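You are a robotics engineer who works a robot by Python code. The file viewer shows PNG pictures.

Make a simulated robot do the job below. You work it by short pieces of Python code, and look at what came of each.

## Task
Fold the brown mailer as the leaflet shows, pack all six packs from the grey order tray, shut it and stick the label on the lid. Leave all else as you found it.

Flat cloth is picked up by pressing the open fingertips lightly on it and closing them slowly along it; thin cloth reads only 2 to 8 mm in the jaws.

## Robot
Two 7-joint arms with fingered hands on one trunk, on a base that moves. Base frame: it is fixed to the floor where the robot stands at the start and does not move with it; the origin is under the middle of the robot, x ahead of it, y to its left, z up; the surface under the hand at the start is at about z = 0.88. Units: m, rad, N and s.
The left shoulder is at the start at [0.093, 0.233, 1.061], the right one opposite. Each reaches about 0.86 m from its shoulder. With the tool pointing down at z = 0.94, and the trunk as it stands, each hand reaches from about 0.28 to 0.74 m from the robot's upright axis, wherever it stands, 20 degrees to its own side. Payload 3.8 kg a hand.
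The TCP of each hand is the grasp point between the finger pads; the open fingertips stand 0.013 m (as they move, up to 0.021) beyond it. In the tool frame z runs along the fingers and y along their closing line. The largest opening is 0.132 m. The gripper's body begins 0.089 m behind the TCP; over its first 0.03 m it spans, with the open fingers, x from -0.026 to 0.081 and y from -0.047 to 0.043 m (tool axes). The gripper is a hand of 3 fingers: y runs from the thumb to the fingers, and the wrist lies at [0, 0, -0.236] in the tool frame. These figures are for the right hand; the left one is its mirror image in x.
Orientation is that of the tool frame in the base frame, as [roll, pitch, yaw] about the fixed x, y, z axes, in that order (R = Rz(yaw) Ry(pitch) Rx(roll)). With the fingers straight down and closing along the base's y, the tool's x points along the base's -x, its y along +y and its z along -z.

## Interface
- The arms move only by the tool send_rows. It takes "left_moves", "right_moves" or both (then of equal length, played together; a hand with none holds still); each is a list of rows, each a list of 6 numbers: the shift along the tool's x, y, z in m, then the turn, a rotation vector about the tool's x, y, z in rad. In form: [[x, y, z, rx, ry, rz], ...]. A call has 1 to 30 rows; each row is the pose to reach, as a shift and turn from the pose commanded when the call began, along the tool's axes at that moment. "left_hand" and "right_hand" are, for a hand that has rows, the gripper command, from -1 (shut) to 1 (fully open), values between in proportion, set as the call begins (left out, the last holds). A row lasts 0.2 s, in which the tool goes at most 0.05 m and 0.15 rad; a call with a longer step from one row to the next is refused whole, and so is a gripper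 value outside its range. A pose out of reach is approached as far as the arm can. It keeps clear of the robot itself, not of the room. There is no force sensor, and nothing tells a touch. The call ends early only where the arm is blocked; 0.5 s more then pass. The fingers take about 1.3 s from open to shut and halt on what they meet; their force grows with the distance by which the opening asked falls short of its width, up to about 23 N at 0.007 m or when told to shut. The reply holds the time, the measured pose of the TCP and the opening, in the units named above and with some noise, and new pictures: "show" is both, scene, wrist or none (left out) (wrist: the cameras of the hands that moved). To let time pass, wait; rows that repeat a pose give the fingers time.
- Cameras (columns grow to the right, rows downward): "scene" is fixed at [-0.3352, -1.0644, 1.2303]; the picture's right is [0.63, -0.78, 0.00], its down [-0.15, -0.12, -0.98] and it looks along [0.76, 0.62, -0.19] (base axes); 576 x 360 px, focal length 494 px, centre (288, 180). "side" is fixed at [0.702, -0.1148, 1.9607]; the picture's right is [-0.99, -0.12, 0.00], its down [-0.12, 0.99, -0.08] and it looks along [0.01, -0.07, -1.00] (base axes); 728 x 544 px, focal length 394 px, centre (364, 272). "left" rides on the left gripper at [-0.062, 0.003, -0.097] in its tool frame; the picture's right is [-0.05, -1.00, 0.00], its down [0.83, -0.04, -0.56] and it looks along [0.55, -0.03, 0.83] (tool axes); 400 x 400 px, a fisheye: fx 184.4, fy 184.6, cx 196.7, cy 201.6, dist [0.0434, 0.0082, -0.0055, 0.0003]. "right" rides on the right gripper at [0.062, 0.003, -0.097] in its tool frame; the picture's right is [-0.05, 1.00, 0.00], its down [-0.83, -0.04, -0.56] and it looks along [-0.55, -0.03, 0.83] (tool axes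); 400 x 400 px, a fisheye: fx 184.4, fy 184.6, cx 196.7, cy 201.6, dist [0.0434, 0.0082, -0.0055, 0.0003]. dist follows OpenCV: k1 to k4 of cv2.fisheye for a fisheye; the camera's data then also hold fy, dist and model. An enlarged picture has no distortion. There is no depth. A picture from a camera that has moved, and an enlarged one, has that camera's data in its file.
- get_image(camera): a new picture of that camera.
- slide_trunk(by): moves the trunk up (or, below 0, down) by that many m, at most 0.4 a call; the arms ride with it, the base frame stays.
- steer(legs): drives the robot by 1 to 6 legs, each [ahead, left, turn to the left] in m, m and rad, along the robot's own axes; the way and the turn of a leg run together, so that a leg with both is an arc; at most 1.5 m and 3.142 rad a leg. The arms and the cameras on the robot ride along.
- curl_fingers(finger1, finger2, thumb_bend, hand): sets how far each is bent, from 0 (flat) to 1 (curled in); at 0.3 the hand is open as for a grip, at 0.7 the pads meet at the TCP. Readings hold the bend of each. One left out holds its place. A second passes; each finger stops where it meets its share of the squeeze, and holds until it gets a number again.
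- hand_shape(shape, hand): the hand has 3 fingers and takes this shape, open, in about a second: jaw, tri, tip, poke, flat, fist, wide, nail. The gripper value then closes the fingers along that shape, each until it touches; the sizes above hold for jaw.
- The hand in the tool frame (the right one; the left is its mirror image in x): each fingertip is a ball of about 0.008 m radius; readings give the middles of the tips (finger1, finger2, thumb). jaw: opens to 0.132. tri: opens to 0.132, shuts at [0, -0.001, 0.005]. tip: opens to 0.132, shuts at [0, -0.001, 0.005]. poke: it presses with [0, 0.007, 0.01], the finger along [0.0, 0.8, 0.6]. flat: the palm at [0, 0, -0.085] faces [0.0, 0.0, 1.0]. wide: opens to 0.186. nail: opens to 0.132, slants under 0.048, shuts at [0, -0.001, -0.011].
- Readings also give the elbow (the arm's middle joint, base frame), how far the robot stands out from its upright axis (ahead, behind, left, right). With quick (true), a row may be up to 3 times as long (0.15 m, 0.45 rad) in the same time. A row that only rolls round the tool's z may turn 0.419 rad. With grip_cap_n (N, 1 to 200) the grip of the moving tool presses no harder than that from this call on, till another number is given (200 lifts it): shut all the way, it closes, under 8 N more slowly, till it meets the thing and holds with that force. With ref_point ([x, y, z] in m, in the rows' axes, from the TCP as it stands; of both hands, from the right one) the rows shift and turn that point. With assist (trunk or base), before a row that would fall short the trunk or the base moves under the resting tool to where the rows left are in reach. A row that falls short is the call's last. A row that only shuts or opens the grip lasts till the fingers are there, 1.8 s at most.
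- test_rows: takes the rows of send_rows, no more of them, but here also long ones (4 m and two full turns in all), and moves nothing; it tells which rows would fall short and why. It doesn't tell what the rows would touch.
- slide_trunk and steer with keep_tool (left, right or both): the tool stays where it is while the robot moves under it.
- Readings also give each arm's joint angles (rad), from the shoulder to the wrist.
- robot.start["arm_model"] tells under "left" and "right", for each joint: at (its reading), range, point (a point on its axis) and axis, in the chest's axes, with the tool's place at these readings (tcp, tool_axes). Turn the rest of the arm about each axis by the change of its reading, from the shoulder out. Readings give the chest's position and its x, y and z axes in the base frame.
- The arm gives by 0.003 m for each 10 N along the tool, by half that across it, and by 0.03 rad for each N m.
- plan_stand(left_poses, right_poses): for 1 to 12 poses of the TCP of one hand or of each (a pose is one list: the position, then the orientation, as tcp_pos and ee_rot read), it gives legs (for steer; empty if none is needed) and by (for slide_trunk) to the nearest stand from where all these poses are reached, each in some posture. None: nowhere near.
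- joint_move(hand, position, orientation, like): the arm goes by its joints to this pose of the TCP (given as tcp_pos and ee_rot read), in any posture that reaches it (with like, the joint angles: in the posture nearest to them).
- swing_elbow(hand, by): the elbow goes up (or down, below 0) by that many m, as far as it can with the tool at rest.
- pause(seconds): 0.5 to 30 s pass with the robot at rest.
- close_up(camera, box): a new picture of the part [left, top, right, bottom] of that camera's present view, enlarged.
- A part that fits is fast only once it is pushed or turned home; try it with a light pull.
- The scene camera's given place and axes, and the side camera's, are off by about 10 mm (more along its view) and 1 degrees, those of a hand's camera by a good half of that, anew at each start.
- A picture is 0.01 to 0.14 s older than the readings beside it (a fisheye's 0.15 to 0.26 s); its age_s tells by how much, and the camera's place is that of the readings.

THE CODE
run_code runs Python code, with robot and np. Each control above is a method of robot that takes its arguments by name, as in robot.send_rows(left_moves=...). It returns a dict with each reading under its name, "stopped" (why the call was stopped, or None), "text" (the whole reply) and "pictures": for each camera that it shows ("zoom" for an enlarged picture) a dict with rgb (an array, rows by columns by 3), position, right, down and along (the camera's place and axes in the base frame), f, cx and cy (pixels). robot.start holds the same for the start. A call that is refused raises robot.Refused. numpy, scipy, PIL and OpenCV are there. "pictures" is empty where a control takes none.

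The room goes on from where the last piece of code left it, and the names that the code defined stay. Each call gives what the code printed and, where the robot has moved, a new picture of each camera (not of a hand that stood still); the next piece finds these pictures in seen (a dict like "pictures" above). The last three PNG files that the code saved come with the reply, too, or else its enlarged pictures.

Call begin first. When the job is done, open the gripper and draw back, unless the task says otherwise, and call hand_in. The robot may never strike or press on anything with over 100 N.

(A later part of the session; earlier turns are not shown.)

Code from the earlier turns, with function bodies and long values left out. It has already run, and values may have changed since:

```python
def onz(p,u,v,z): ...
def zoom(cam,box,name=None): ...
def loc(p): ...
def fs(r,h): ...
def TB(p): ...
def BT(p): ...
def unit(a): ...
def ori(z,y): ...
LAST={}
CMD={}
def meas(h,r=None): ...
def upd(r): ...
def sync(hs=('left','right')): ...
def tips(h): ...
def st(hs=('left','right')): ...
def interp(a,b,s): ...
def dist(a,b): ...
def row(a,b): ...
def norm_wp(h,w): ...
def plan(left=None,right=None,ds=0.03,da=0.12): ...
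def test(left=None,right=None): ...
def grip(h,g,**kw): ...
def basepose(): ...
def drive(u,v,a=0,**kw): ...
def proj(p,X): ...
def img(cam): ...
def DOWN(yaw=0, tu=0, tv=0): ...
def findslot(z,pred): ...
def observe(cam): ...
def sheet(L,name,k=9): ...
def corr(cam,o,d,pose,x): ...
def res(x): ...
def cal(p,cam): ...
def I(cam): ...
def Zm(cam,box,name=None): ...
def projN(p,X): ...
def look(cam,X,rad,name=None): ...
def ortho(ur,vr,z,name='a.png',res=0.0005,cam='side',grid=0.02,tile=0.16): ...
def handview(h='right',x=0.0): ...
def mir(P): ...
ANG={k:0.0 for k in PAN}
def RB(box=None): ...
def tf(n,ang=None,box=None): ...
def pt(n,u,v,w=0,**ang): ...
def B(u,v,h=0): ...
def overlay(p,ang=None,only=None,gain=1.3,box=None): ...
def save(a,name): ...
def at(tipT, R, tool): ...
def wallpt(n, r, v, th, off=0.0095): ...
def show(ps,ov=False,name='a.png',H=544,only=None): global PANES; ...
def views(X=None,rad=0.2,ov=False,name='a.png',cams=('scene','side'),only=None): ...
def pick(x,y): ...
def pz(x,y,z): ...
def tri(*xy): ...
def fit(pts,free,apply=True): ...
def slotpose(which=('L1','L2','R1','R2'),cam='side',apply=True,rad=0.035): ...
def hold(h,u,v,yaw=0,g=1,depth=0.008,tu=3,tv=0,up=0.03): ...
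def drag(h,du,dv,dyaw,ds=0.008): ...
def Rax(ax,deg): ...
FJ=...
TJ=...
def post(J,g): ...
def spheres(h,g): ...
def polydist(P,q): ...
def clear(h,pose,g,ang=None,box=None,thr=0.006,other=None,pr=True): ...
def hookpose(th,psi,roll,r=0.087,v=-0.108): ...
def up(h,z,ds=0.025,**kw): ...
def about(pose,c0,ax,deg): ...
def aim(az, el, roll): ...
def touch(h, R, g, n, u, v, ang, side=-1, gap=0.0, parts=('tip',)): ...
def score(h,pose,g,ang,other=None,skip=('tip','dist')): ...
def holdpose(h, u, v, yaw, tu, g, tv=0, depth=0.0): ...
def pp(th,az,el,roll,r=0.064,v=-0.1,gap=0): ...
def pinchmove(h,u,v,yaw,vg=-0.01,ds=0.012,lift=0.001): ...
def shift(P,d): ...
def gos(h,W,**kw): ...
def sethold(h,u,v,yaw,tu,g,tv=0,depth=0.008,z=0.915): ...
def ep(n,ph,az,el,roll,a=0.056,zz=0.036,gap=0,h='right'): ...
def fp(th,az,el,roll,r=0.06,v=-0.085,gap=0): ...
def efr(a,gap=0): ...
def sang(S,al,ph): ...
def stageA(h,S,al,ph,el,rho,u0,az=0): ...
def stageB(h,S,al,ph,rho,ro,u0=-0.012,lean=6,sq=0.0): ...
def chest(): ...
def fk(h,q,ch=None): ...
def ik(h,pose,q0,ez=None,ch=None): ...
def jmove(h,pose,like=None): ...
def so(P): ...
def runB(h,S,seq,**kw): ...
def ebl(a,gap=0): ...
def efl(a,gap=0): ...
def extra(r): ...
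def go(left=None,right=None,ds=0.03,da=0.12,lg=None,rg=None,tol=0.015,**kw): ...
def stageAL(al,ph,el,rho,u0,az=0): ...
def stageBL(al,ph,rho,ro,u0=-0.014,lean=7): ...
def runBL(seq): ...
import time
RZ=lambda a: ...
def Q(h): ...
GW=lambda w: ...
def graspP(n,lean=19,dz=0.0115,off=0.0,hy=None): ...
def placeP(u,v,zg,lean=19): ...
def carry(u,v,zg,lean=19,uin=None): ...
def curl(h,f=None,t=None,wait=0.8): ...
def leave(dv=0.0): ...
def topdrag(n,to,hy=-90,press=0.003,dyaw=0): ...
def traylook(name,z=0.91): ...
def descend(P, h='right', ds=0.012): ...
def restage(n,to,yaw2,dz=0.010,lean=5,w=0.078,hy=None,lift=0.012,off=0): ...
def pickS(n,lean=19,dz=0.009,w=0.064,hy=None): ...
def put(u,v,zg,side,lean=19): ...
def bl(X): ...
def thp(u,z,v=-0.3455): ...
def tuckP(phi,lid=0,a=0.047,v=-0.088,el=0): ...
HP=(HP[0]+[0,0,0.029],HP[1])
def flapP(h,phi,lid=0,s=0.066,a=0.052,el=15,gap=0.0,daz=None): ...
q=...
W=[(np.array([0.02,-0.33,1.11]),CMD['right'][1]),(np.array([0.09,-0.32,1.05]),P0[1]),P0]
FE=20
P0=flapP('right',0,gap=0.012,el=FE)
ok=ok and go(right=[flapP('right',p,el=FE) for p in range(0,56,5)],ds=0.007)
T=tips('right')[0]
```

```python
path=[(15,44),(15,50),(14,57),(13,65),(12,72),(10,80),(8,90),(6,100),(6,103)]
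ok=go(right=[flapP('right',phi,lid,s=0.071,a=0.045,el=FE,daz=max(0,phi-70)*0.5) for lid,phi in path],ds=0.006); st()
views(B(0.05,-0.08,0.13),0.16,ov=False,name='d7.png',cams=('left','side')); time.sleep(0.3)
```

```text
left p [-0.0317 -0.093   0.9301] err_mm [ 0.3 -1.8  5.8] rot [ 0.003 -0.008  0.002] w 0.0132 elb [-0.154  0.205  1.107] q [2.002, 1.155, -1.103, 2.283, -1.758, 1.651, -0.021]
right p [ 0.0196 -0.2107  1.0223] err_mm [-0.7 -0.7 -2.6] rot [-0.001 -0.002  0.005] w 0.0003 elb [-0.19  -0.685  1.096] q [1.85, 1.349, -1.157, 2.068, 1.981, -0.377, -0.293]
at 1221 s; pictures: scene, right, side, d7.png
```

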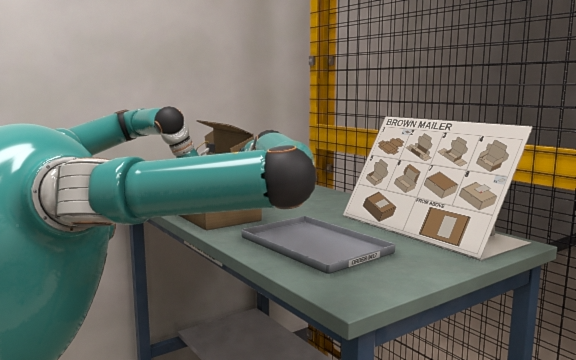

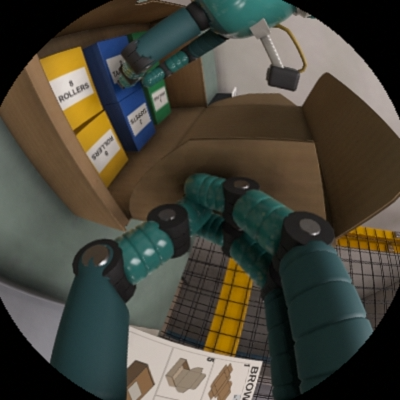

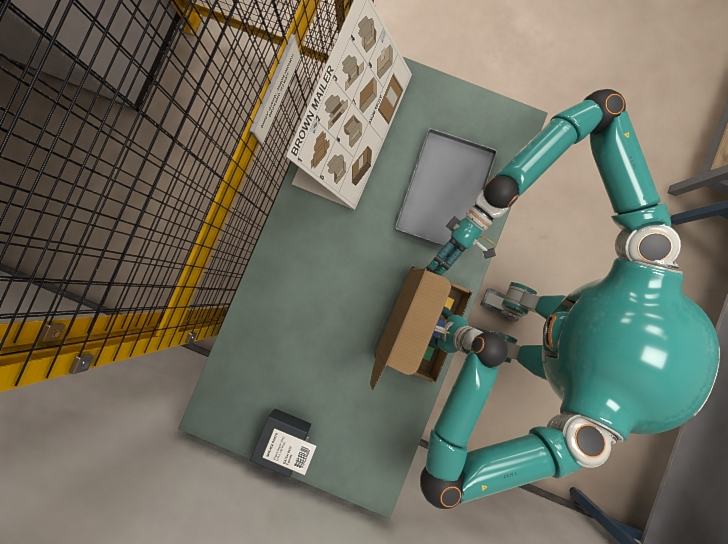

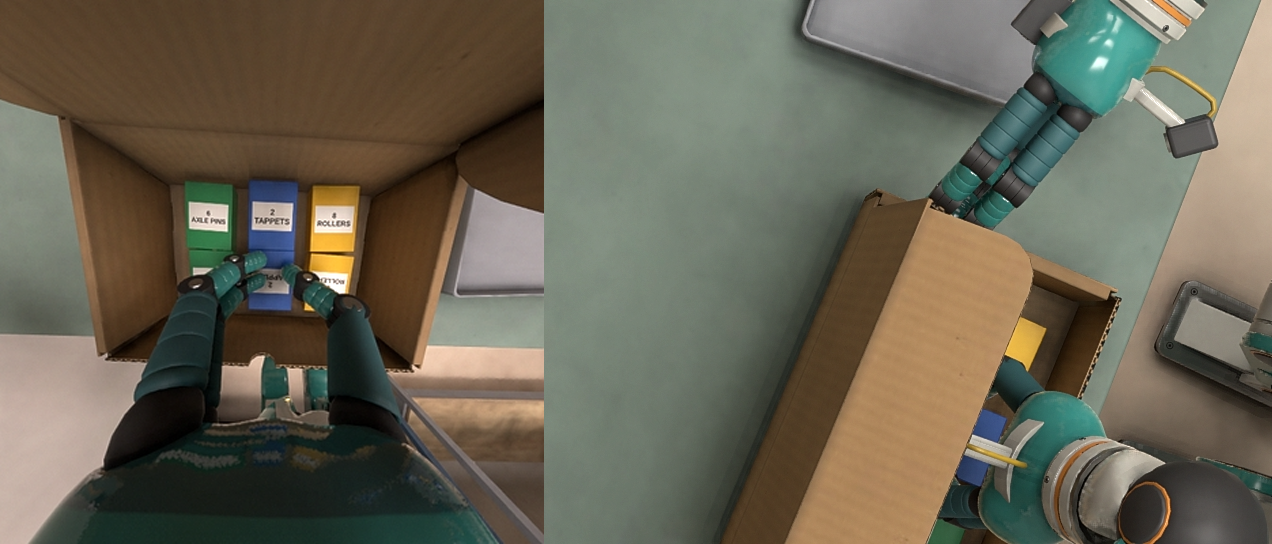

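```python
ok=go(right=[flapP('right',phi,lid,s=0.071,a=0.045,el=FE,daz=max(0,phi-70)*0.5) for lid,phi in ((5,90),(3,75),(2,60))],ds=0.008)
P=CMD['right']; ok=ok and go(right=(P[0]+[-0.01,-0.04,0],P[1]))
P=CMD['left']; ok=ok and go(left=[(P[0]+[0,0,0.02],P[1]),(P[0]+[-0.03,0,0.08],P[1])],ds=0.015) and go(left=(np.array([-0.08,0.12,1.04]),aim(-45,55,-45)),lg=-1)
st(); ANG['flapR']=65
for el in (20,35):
    q=Q('left')
    for phi in (0,40,80,103):
        P=flapP('left',phi,el=el); q,d,e=ik('left',P,q,ez=1.1); print(phi,np.round(P[0],3),np.round(q,2),np.round(d,4),e)
    P0=flapP('left',0,gap=0.012,el=el)
    test(left=[(np.array([0.02,0.13,1.04]),aim(-70,45,-80)),(np.array([0.095,0.13,1.03]),P0[1]),P0]+[flapP('left',p,el=el) for p in (0,20,40,60,80,103)])
views(B(0.03,0,0.12),0.2,ov=True,name='d7.png',cams=('scene','side')); time.sleep(0.3)
```

```text
left p [-0.0798  0.1201  1.0406] err_mm [0.2 0.1 0.6] rot [-0.003 -0.002 -0.001] w 0.0001 elb [-0.446  0.32   1.166] q [1.885, 2.203, -1.021, 2.103, -0.853, 1.183, -1.159]
right p [ 0.0285 -0.2794  1.0262] err_mm [-0.  -0.7 -1.9] rot [-0.002  0.002 -0.   ] w 0.0003 elb [-0.191 -0.693  1.045] q [1.595, 1.311, -0.798, 1.756, 2.494, -0.915, -0.965]
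0 [0.089 0.079 1.028] [ 1.92  1.4  -1.39  0.94 -0.17  1.61 -1.57] [0. 0.] [-0.2045  0.2634  1.0999]
40 [0.053 0.073 1.029] [ 1.81  1.53 -1.26  1.19 -0.19  1.51 -1.53] [0. 0.] [-0.2425  0.2911  1.1   ]
80 [0.029 0.048 1.031] [ 1.57  1.68 -0.99  1.52 -0.22  1.24 -1.42] [0. 0.] [-0.2901  0.3156  1.1001]
103 [0.024 0.03  1.031] [ 0.85  1.79 -0.25  1.82 -0.31  0.83 -1.2 ] [0. 0.] [-0.3432  0.3323  1.1001]
every row is in reach
left fingertips at the last pose, as now bent (base frame): [[0.636, 0.036, 1.028], [0.612, 0.032, 1.027], [0.624, 0.035, 1.031]]
0 [0.089 0.078 1.028] [ 1.88  1.37 -1.09  0.99 -0.59  1.66 -1.37] [0. 0.] [-0.2003  0.2597  1.1   ]
40 [0.053 0.072 1.03 ] [ 1.79  1.5  -1.01  1.23 -0.56  1.57 -1.3 ] [0. 0.] [-0.2351  0.2863  1.1   ]
80 [0.029 0.046 1.031] [ 1.61  1.63 -0.83  1.53 -0.58  1.34 -1.13] [0. 0.] [-0.2748  0.3087  1.1   ]
103 [0.024 0.029 1.031] [ 1.26  1.73 -0.46  1.81 -0.72  1.03 -0.78] [0. 0.] [-0.3162  0.3249  1.1001]
every row is in reach
left fingertips at the last pose, as now bent (base frame): [[0.636, 0.036, 1.028], [0.613, 0.032, 1.027], [0.624, 0.033, 1.031]]
at 1231 s; pictures: scene, right, left, side, d7.png
```

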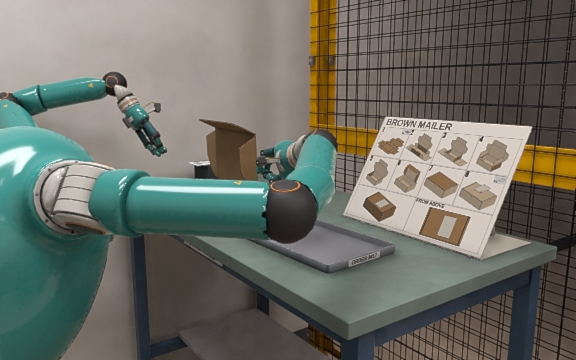

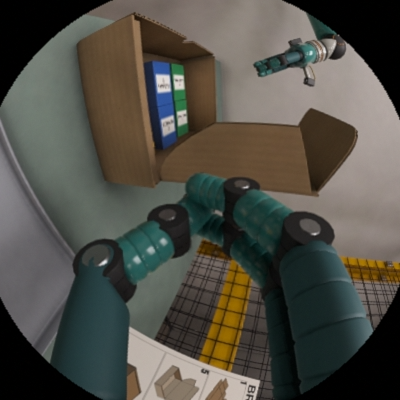

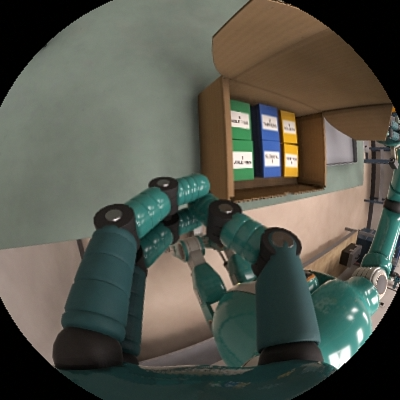

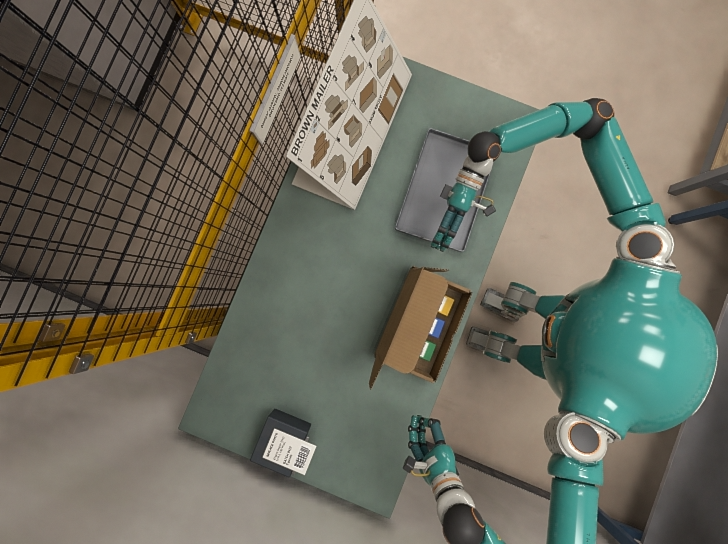

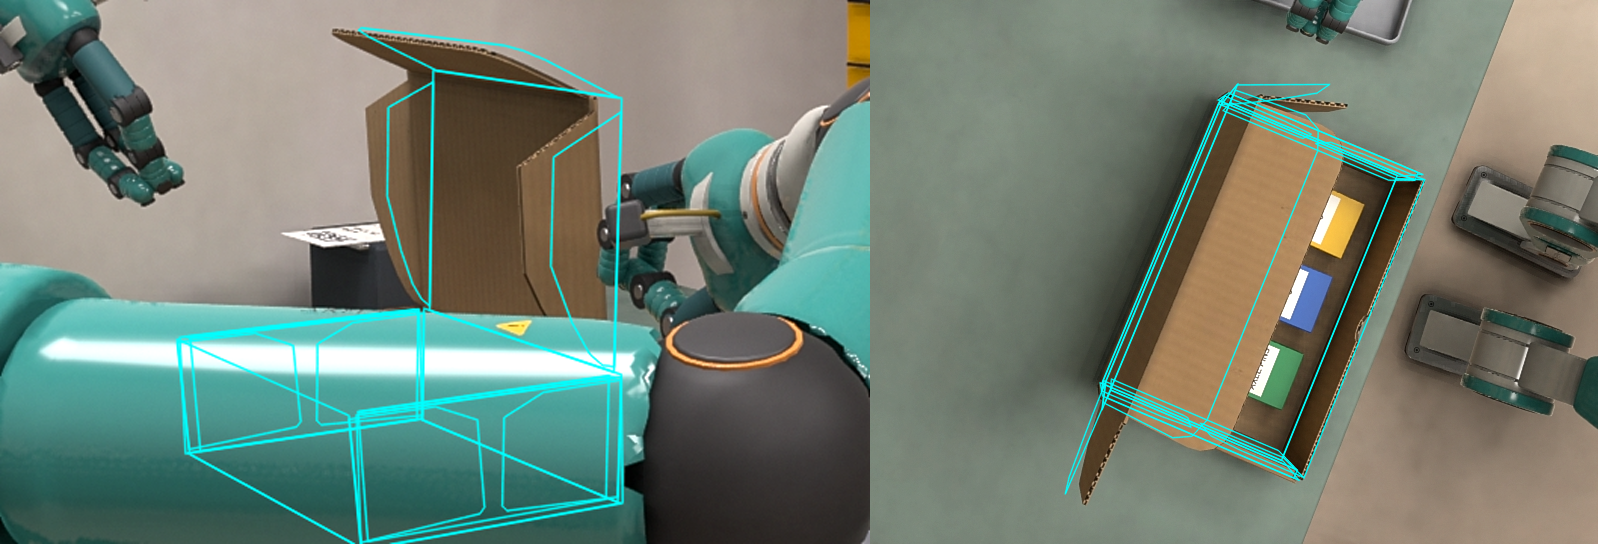

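```python
fit([('flapR',0.276,-0.177,1347,105),('flapR',0.276,-0.177,520,168),('flapL',0.276,0.177,1086,503),('flapL',0.276,0.177,367,106),('lid',0.3045,0.1135,407,68),('lid',0.3045,-0.1135,595,97),('front',-0.1505,-0.1215,1423,180),('front',-0.1505,0.1215,1301,479),('tuck',0.371,0.09,336,31)],['u','v','yaw','lid','flapR','flapL','tuck'])
HR=holdpose('right',-0.016,-0.003,0,25,-0.8); HR=(HR[0]+[0,0,0.029],HR[1])
clear('right',HR,-0.8,ang=dict(lid=22),thr=0.02)
P=CMD['right']
W=[(np.array([-0.08,-0.28,1.04]),aim(60,40,70)),(np.array([-0.09,-0.17,1.02]),HR[1]),(HR[0]+[-0.03,0,0.07],HR[1]),(HR[0]+[0,0,0.03],HR[1])]
for w in plan(right=W)['right']: 
    c=clear('right',w,-0.8,thr=0.008,pr=False)
    if c: print(np.round(w[0],3),c)
ok=go(right=W,rg=-0.8) and go(right=(HR[0]+[0,0,0.008],HR[1]),ds=0.012) and go(right=(HR[0]+[0,0,-0.006],HR[1]),ds=0.004)
P0=flapP('left',0,lid=ANG['lid'],gap=0.012,el=FE)
ok=ok and go(left=[(np.array([0.02,0.13,1.04]),aim(-70,45,-80)),(np.array([0.095,0.13,1.03]),P0[1]),P0]); st(); fs(LAST,'left')
views(B(0.05,0.08,0.13),0.16,ov=False,name='d7.png',cams=('right','side')); time.sleep(0.3)
```

```text
{'u': -0.0196, 'v': -0.0873, 'yaw': -0.9532, 'lid': 6.3319, 'flapR': 71.4767, 'flapL': 1.8469, 'tuck': 60.7053} res [1.1 1.  0.6 1.6 2.3 1.4 0.6 0.7 0.9]
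    blk/tuck:18
left p [0.0948 0.0791 1.0314] err_mm [ 0.4 -0.5  1.9] rot [-0.001 -0.002 -0.002] w 0.0001 elb [-0.194  0.256  1.076] q [1.826, 1.349, -1.134, 0.878, -0.316, 1.667, -1.491]
right p [-0.0369 -0.0896  0.9295] err_mm [-1.3  0.4  5.2] rot [0.007 0.    0.001] w 0.0127 elb [-0.113 -0.387  1.173] q [2.457, 0.442, -1.45, 1.682, 1.506, -1.518, 0.234]
left [0.73, 0.73, 0.71] [[-0.012, 0.0026, 0.003], [0.0112, 0.0011, 0.0039], [-0.0001, -0.0011, 0.002]] 0.0001 None
at 1242 s; pictures: scene, right, left, side, d7.png
```

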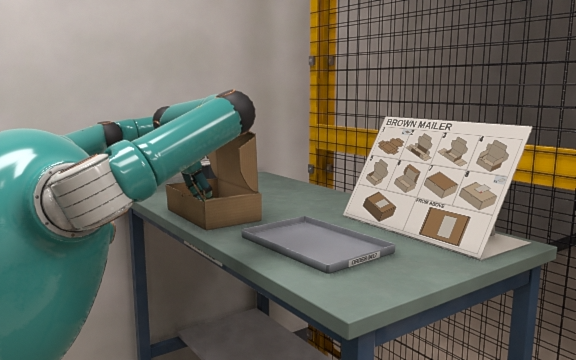

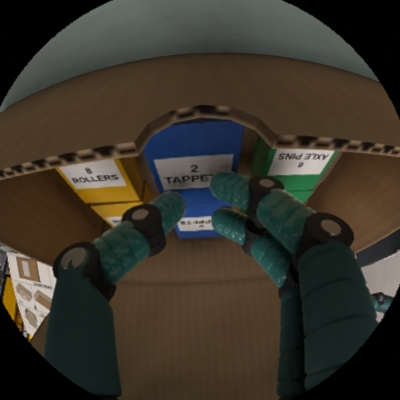

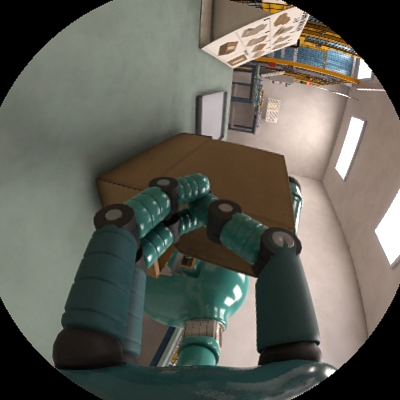

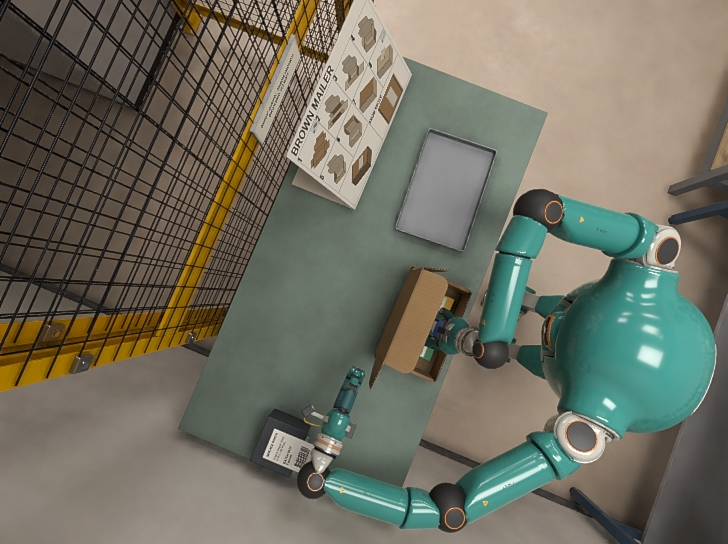

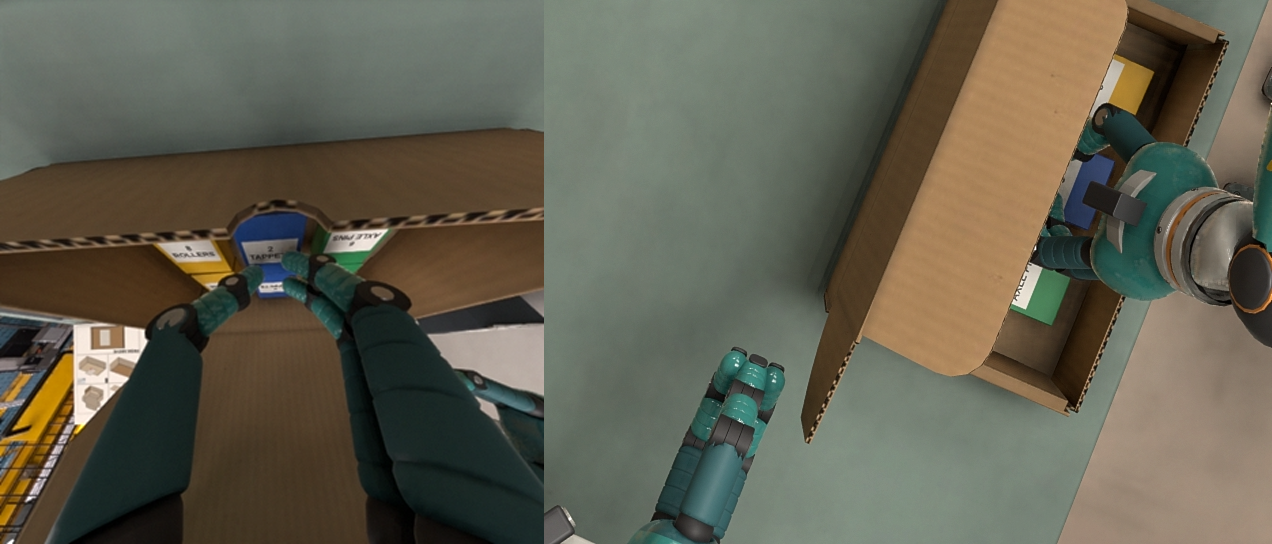

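```python
path=[(6.3,2),(10,8),(14,16),(18,26),(21,37),(21,44),(20,52),(19,62),(17,72),(15,82),(12,92),(11,102)]
LP=lambda lid,phi,a=0.05:flapP('left',phi,lid,s=0.069,a=a,el=FE,daz=max(0,phi-70)*0.4)
ok=go(left=[LP(l,p) for l,p in path[:7]],ds=0.007); st(['left']); p1=look('side',B(0.03,0.08,0.13),0.16)
ok=ok and BT(LAST['left_elbow'])[1]<0.35 and go(left=[LP(l,p,0.047) for l,p in path[7:]],ds=0.007); st(); p2=look('side',B(0.03,0.08,0.13),0.16)
show([p1,p2],name='d7.png'); time.sleep(0.3)
```

```text
left p [0.0257 0.0685 1.0182] err_mm [ 1.3  1.4 -0. ] rot [ 0.002 -0.002  0.005] w 0.0001 elb [-0.269  0.307  1.09 ] q [1.651, 1.62, -1.082, 1.356, -0.213, 1.442, -1.503]
left p [0.0066 0.0292 1.0182] err_mm [0.5 0.1 0.7] rot [ 0.001 -0.003 -0.   ] w 0.0001 elb [-0.327  0.322  1.115] q [1.571, 1.822, -1.065, 1.758, -0.138, 1.014, -1.445]
right p [-0.0369 -0.0902  0.9293] err_mm [-1.3 -0.1  5. ] rot [ 0.005  0.    -0.   ] w 0.013 elb [-0.113 -0.387  1.173] q [2.457, 0.442, -1.45, 1.682, 1.506, -1.518, 0.232]
at 1248 s; pictures: scene, left, side, d7.png
```

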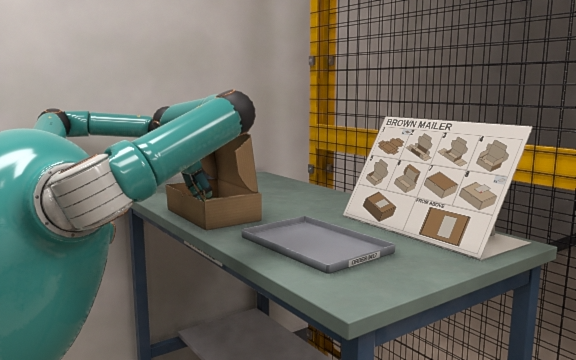

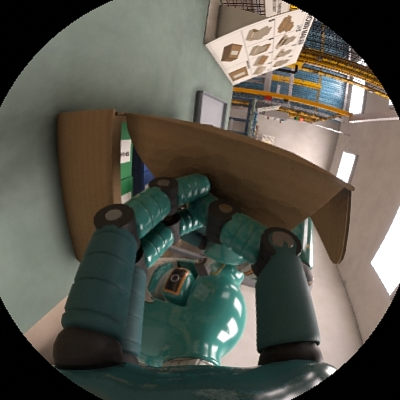

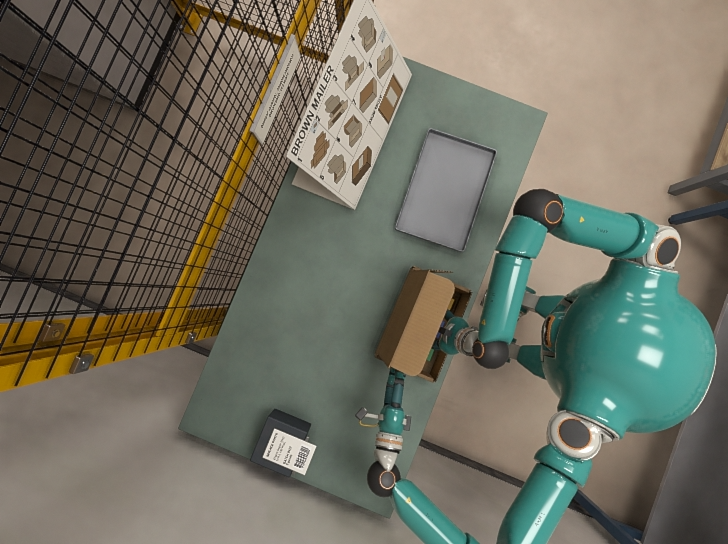

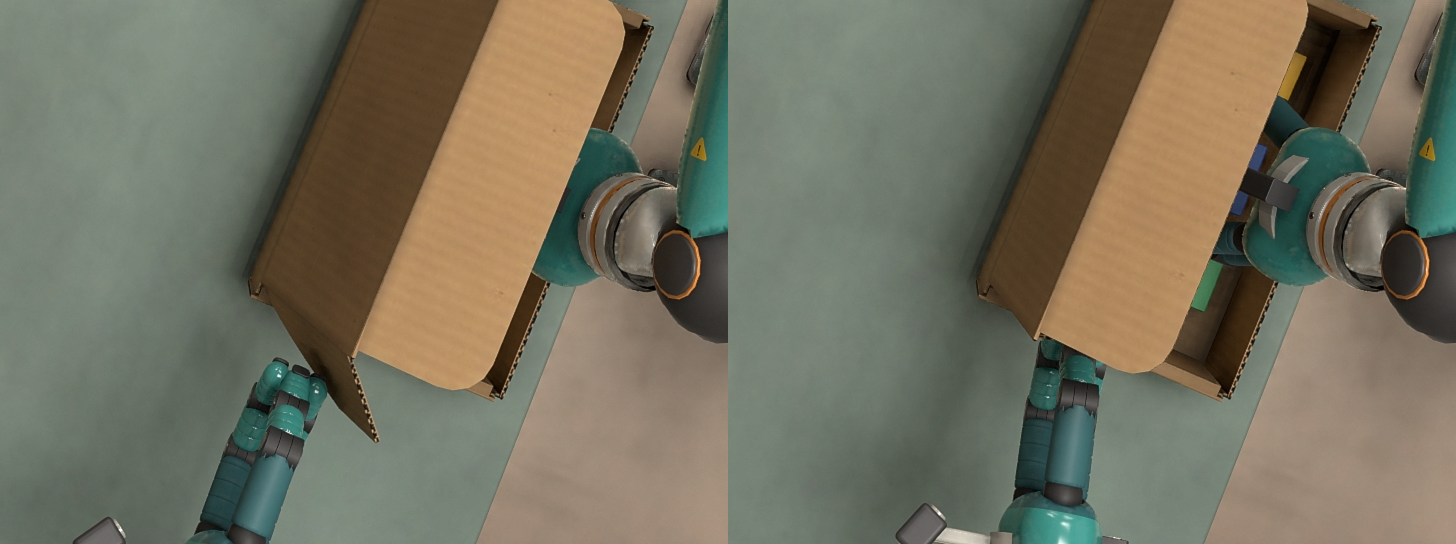

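```python
ok=go(left=[LP(l,p,0.047) for l,p in ((11,90),(10,75),(10,60))],ds=0.008)
P=CMD['left']; ok=ok and go(left=(P[0]+[0,0.03,0.01],P[1]))
P=CMD['right']; ok=ok and go(right=[(P[0]+[0,0,0.02],P[1]),(P[0]+[-0.04,0,0.075],P[1])],ds=0.015) and go(right=[(np.array([-0.11,-0.17,1.03]),P[1]),(np.array([-0.07,-0.29,1.04]),aim(70,30,80))],rg=-1)
st(); ANG['flapL']=70; ANG['lid']=11
views(B(0.03,0,0.12),0.2,ov=False,name='d7.png',cams=('scene','side')); time.sleep(0.3)
```

```text
left p [0.0329 0.0891 1.0358] err_mm [ 0.5 -1.3 -0.4] rot [-0.001 -0.004  0.003] w 0.0001 elb [-0.263  0.303  1.088] q [1.648, 1.583, -1.033, 1.237, -0.243, 1.541, -1.482]
right p [-0.07   -0.2902  1.0415] err_mm [ 0.  -0.2  1.5] rot [0.002 0.004 0.005] w 0.0001 elb [-0.286 -0.74   1.126] q [1.754, 1.712, -0.859, 2.372, 2.026, -0.604, -0.255]
at 1256 s; pictures: scene, right, left, side, d7.png
```

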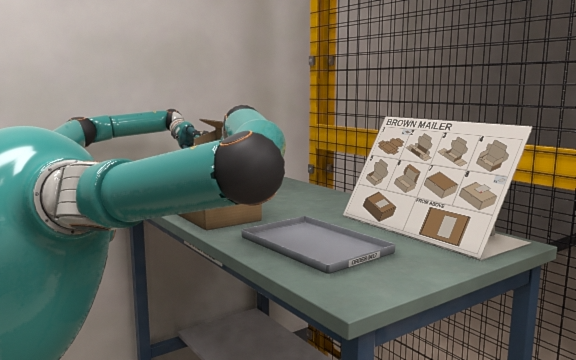

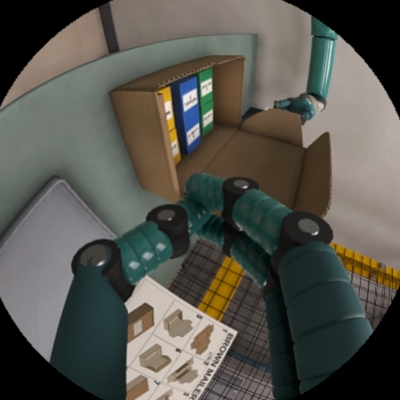

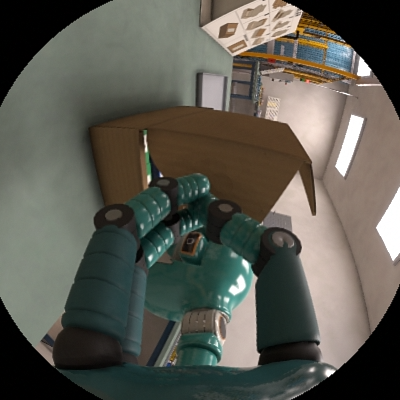

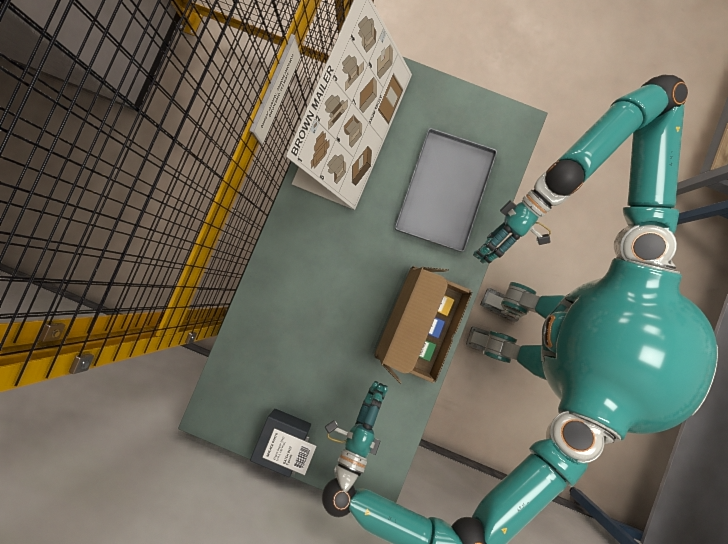

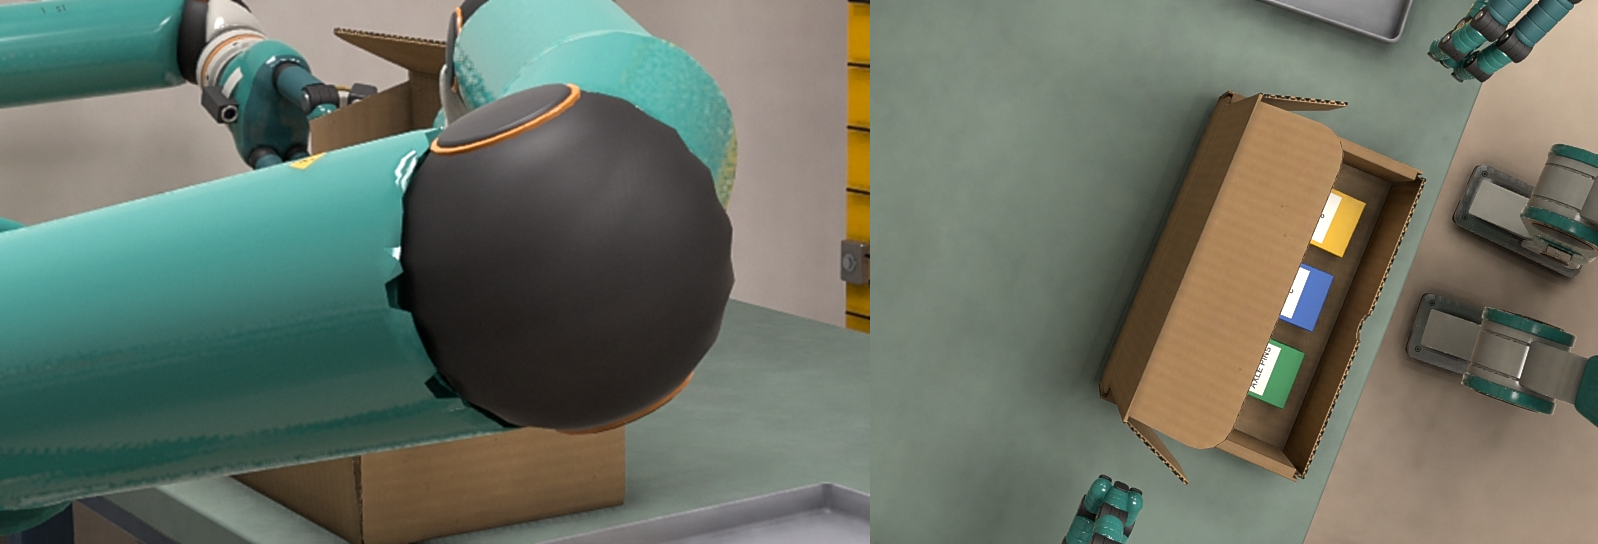

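```python
fit([('flapR',0.276,-0.177,1347,104),('flapL',0.276,0.177,1187,483),('flapL',0.276,0.177,309,120),('lid',0.3045,0.1135,409,68),('lid',0.3045,0.1135,1128,417),('lid',0.297,-0.1135,1260,95),('front',-0.1505,-0.1215,1423,180),('front',-0.1505,0.1215,1301,477),('tuck',0.371,0.09,336,31)],['u','v','yaw','lid','flapR','flapL','tuck'])
SQ=lambda h,lid,phi,gap=0:flapP(h,phi,lid,s=0.113,a=0.043,el=20,daz=12,gap=gap)
L0=ANG['lid']
seq=[(L0,p) for p in (70,80,90,97)]+[(l,97) for l in (15,25,35,45,55)]
for l,p in seq[3:]:
    for h in ('left','right'): print(l,h,np.round(SQ(h,l,p)[0],3),end=''); clear(h,SQ(h,l,p),-1,ang=dict(lid=l,flapL=p,flapR=p),thr=0.006)
test(left=[SQ('left',L0,ANG['flapL'],0.015)]+[SQ('left',l,p) for l,p in seq],right=[SQ('right',L0,ANG['flapR'],0.015)]+[SQ('right',l,p) for l,p in seq])
print(CMD['right'][0],SQ('right',L0,ANG['flapR'],0.015)[0],CMD['left'][0],SQ('left',L0,ANG['flapL'],0.015)[0])
```

```text
{'u': -0.0194, 'v': -0.0874, 'yaw': -1.0109, 'lid': 6.5598, 'flapR': 71.6393, 'flapL': 65.3223, 'tuck': 60.3505} res [0.1 0.9 3.1 2.  2.1 0.6 1.1 1.1 1. ]
6.5597983240686855 left [0.025 0.035 1.072]    f2tip/flapL:0 thtip/flapL:0 f1tip/flapL:2 thdist/flapL:3 f2dist/flapL:4 f1dist/flapL:6
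6.5597983240686855 right [ 0.02  -0.214  1.066]    f1tip/flapR:-0 f1dist/flapR:1 f2tip/flapR:2 f2dist/flapR:3 thtip/flapR:5
15 left [0.009 0.036 1.063]    f2tip/flapL:-0 thtip/flapL:0 f1tip/flapL:2 thdist/flapL:3 f2dist/flapL:4
15 right [ 0.004 -0.213  1.058]    f1tip/flapR:0 f1dist/flapR:1 f2tip/flapR:2 f2dist/flapR:3 thtip/flapR:5
25 left [-0.008  0.036  1.05 ]    f2tip/flapL:0 thtip/flapL:0 f1tip/flapL:2 thdist/flapL:3 f2dist/flapL:4
25 right [-0.012 -0.213  1.045]    f1tip/flapR:0 f1dist/flapR:1 f2tip/flapR:2 f2dist/flapR:3 thtip/flapR:5
35 left [-0.022  0.036  1.034]    f2tip/flapL:-0 thtip/flapL:0 f1tip/flapL:3 thdist/flapL:3 f2dist/flapL:4
35 right [-0.026 -0.213  1.029]    f1tip/flapR:-0 f1dist/flapR:1 f2tip/flapR:3 f2dist/flapR:3 thtip/flapR:5
45 left [-0.033  0.036  1.016]    f2tip/flapL:0 thtip/flapL:0 thdist/flapL:3 f1tip/flapL:3 f2dist/flapL:4
45 right [-0.037 -0.213  1.011]    f1tip/flapR:0 f1dist/flapR:0 f2tip/flapR:3 f2dist/flapR:3 thtip/flapR:5
55 left [-0.04   0.036  0.997]    f2tip/flapL:0 thtip/flapL:0 thdist/flapL:3 f1tip/flapL:3 f2dist/flapL:4
55 right [-0.045 -0.212  0.991]    f1tip/flapR:-0 f1dist/flapR:0 f2tip/flapR:3 f2dist/flapR:4 thtip/flapR:6
every row is in reach
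left fingertips at the last pose, as now bent (base frame): [[0.576, 0.057, 0.993], [0.552, 0.059, 0.994], [0.564, 0.059, 0.997]]
right fingertips at the last pose, as now bent (base frame): [[0.483, -0.167, 0.991], [0.503, -0.18, 0.991], [0.492, -0.175, 0.989]]
[-0.07 -0.29  1.04] [ 0.0299 -0.2463  1.0672] [0.0324 0.0904 1.0362] [0.0401 0.071  1.0731]
at 1256 s; pictures: scene, side
```

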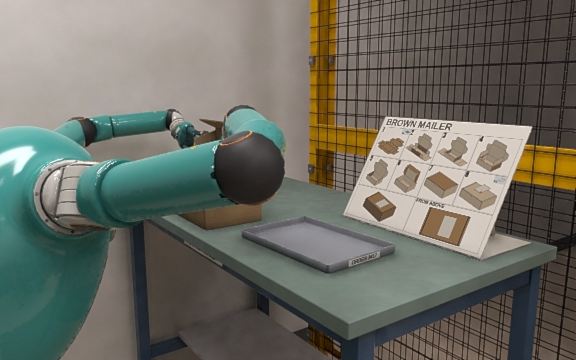

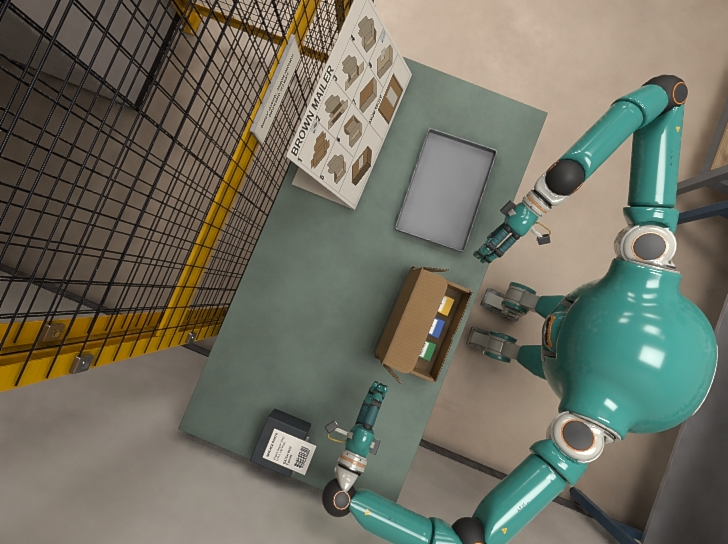

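```python
PL=SQ('left',L0,ANG['flapL'],0.012); PR=SQ('right',L0,ANG['flapR'],0.012)
ok=go(left=[(PL[0]+[0,0.02,0],PL[1]),PL],right=[(PR[0]+[-0.01,-0.035,0],PR[1]),PR],ds=0.02); st()
ph=(68,74,80,86,92,97)
ok=ok and go(left=[SQ('left',L0,p) for p in ph],right=[SQ('right',L0,p) for p in ph],ds=0.006); st()
p1=look('side',B(0.03,0,0.12),0.2)
ls=(10,14,18,22,26,30)
ok=ok and go(left=[SQ('left',l,97) for l in ls],right=[SQ('right',l,97) for l in ls],ds=0.005); st()
p2=look('side',B(0.03,0,0.12),0.2); show([p1,p2],name='d7.png')
pa=look('left',pt('sideL',0.04,0.1968),0.07); pb=look('right',pt('sideR',0.04,-0.1968),0.07); show([pa,pb],name='d8.png'); time.sleep(0.3)
```

```text
left p [0.0395 0.0684 1.0735] err_mm [0.6 0.1 0.5] rot [ 0.001 -0.002 -0.004] w 0.0001 elb [-0.298  0.315  1.11 ] q [1.662, 1.721, -0.988, 1.466, -0.234, 1.257, -1.309]
right p [ 0.0269 -0.2458  1.066 ] err_mm [-2.1 -2.3 -1.1] rot [0.002 0.005 0.004] w 0.0001 elb [-0.193 -0.696  1.078] q [1.759, 1.372, -0.88, 1.946, 2.243, -0.651, -0.522]
left p [0.0259 0.035  1.0729] err_mm [ 1.4 -0.2  0.8] rot [ 0.001 -0.002 -0.002] w 0.0001 elb [-0.307  0.319  1.117] q [1.628, 1.745, -0.967, 1.613, -0.232, 1.136, -1.285]
right p [ 0.0196 -0.2134  1.0664] err_mm [-0.1  0.1 -0.1] rot [0.002 0.005 0.004] w 0.0001 elb [-0.185 -0.68   1.089] q [1.82, 1.319, -0.96, 1.979, 2.138, -0.581, -0.408]
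left p [-0.0144  0.0355  1.0413] err_mm [ 0.5 -0.4 -1.4] rot [ 0.001 -0.002 -0.002] w 0.0001 elb [-0.347  0.324  1.131] q [1.51, 1.887, -0.99, 1.791, -0.105, 1.054, -1.44]
right p [-0.0205 -0.2133  1.036 ] err_mm [-0.8 -0.5 -1. ] rot [0.002 0.005 0.004] w 0.0001 elb [-0.198 -0.697  1.087] q [1.777, 1.391, -1.004, 2.157, 2.026, -0.456, -0.302]
at 1262 s; pictures: scene, right, left, side, d7.png, d8.png
```

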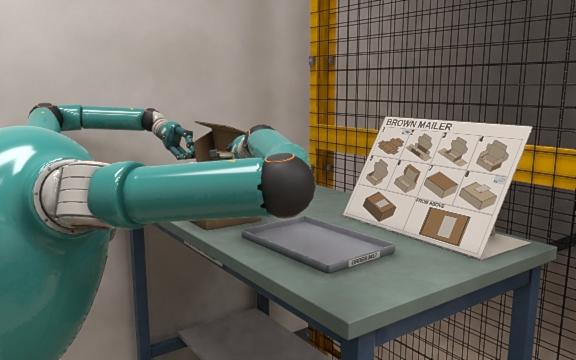

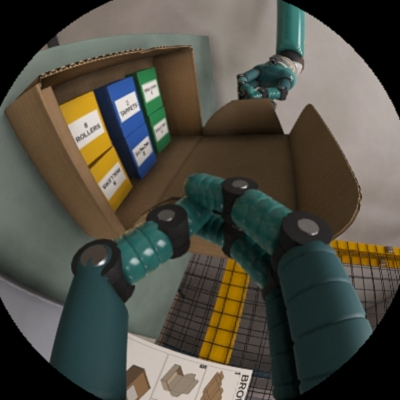

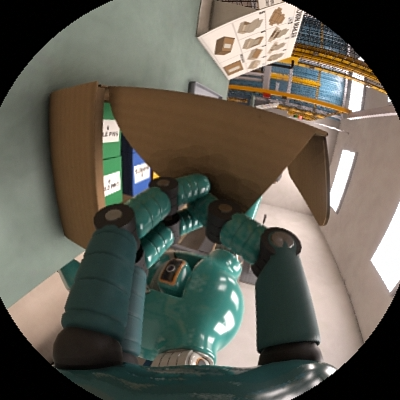

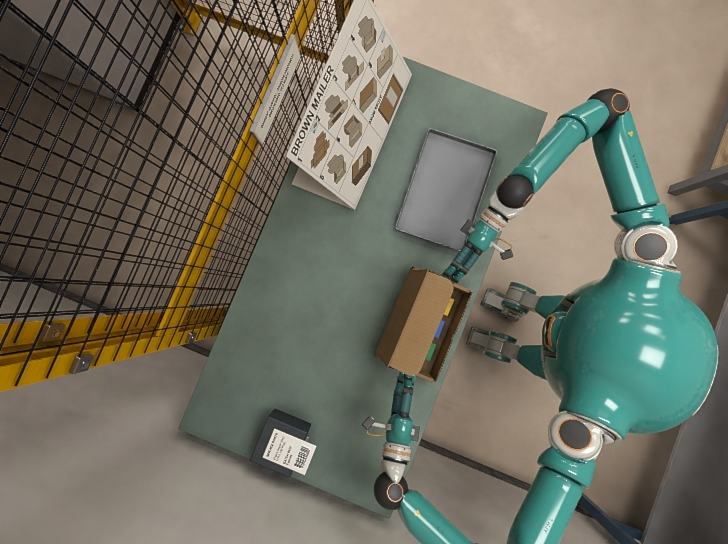

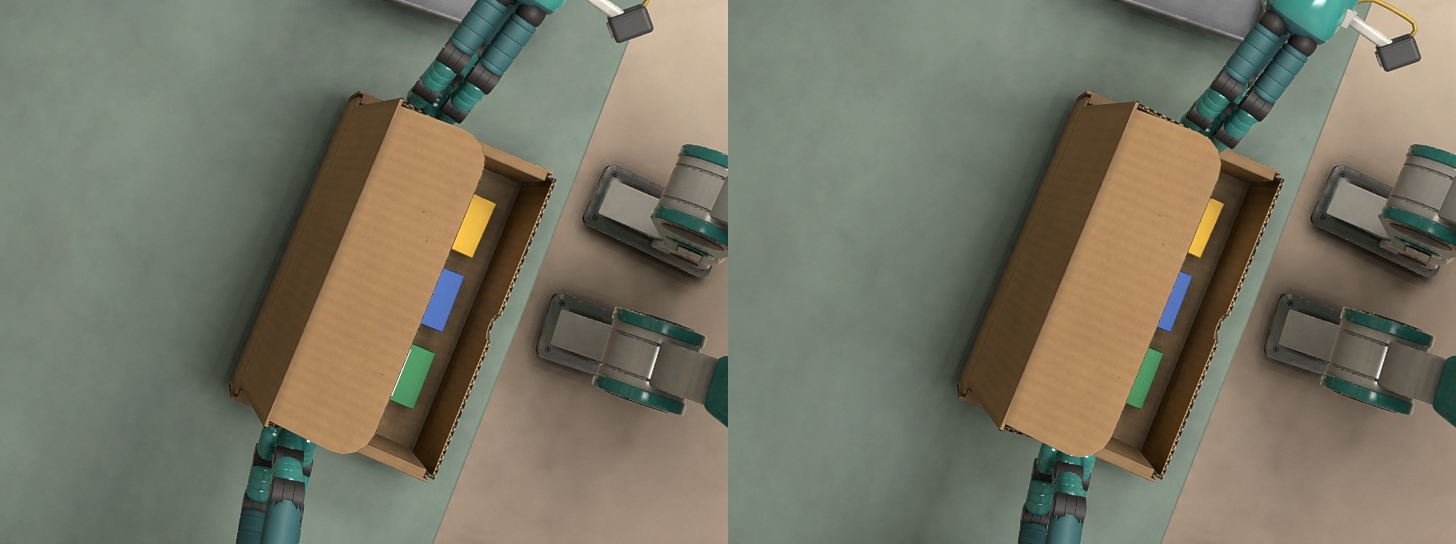

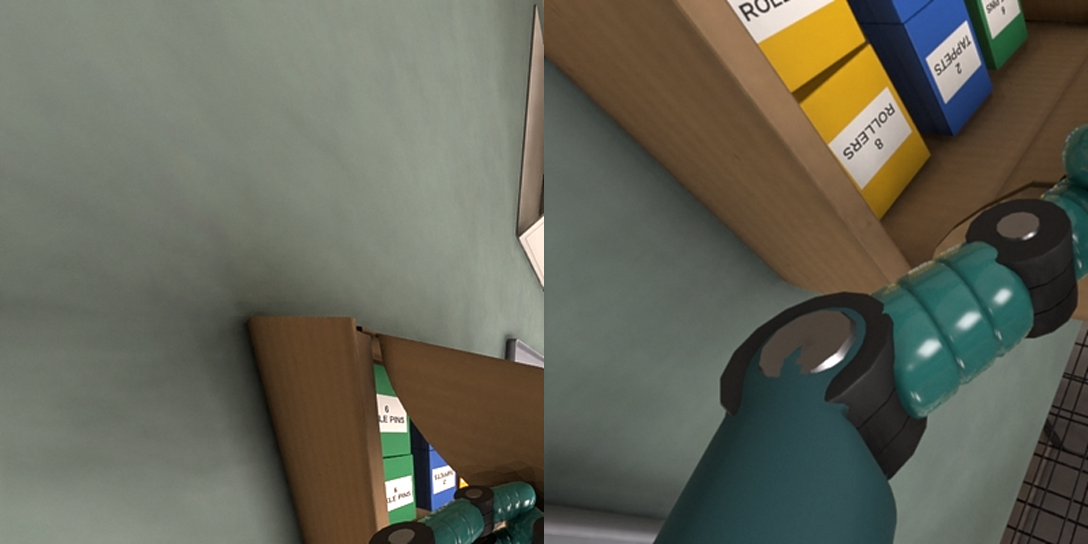

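```python
PL=CMD['left']; PR=CMD['right']
ok=go(left=(PL[0]+[0.005,0.05,0],PL[1]),right=(PR[0]+[0.005,-0.05,0],PR[1]),ds=0.01)
def SD(h,lid,phi,gap=0,yaw=None,s=0.108,a=0.04,tu=5):
    sg=-1 if h=='right' else 1; n='flapR' if h=='right' else 'flapL'
    R=RB()@DOWN(YW[h] if yaw is None else yaw,tu,-sg*25)
    return touch(h,R,-0.9,n,0.1515+s,sg*(0.1135+a),{n:phi,'lid':lid},gap=gap)
YW={'left':90,'right':-90}
for h in ('left','right'):
    for yw in (90,-90):
        for l in (7,55):
            P=SD(h,l,96,yaw=yw); q,d,e=ik(h,P,Q(h),ez=1.18); print(h,yw,l,np.round(P[0],3),np.round(q,2),np.round(d,3),e,end=''); clear(h,P,-0.9,ang=dict(lid=l,flapL=96,flapR=96),thr=0.008)
views(B(0.03,0,0.12),0.2,ov=True,name='d7.png',cams=('side',)); time.sleep(0.3)
```

```text
left 90 7 [0.023 0.044 1.062] [ 2.36  1.53 -1.43  1.55 -0.91  1.55  0.59] [0. 0.] [-0.2483  0.2712  1.18  ]    f2tip/flapL:0 f2dist/flapL:1
left 90 55 [-0.039  0.045  0.991] [-0.41  2.13  1.14  1.78 -0.82  1.3   0.55] [0. 0.] [-0.3165  0.2912  1.1808]    f2tip/flapL:0 f2dist/flapL:1 f2mid/flapL:7
left -90 7 [0.009 0.044 1.061] [ 2.37  1.57 -1.44  1.61 -0.9   1.54 -2.53] [0. 0.] [-0.259   0.2779  1.1799]    f1tip/flapL:0 f1dist/flapL:0 f1mid/flapL:5
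left -90 55 [-0.053  0.045  0.99 ] [ 2.73  1.77 -1.99  1.97 -0.9   1.29 -2.53] [0. 0.] [-0.3214  0.306   1.1796]    f1tip/flapL:0 f1dist/flapL:0 f1mid/flapL:5 f1mid/lid:7
right 90 7 [ 0.018 -0.22   1.062] [ 2.31  1.01 -1.19  1.6   2.   -1.42 -1.92] [0. 0.] [-0.1324 -0.5716  1.18  ]    f2tip/flapR:0 f2dist/flapR:1
right 90 55 [-0.043 -0.219  0.991] [ 2.32  1.13 -1.35  1.97  1.96 -1.17 -1.75] [0. 0.] [-0.1492 -0.6041  1.18  ]    f2tip/flapR:0 f2dist/flapR:1 f2mid/flapR:7
right -90 7 [ 0.004 -0.219  1.061] [ 2.31  1.03 -1.18  1.66  2.   -1.41  1.26] [0. 0.] [-0.1348 -0.577   1.18  ]    f1tip/flapR:0 f1dist/flapR:0 f1mid/flapR:5
right -90 55 [-0.057 -0.218  0.99 ] [ 2.32  1.14 -1.34  2.02  1.95 -1.17  1.44] [0. 0.] [-0.151 -0.607  1.18 ]    f1tip/flapR:0 f1dist/flapR:0 f1mid/flapR:5 f1mid/lid:7
at 1265 s; pictures: scene, right, left, side, d7.png
```

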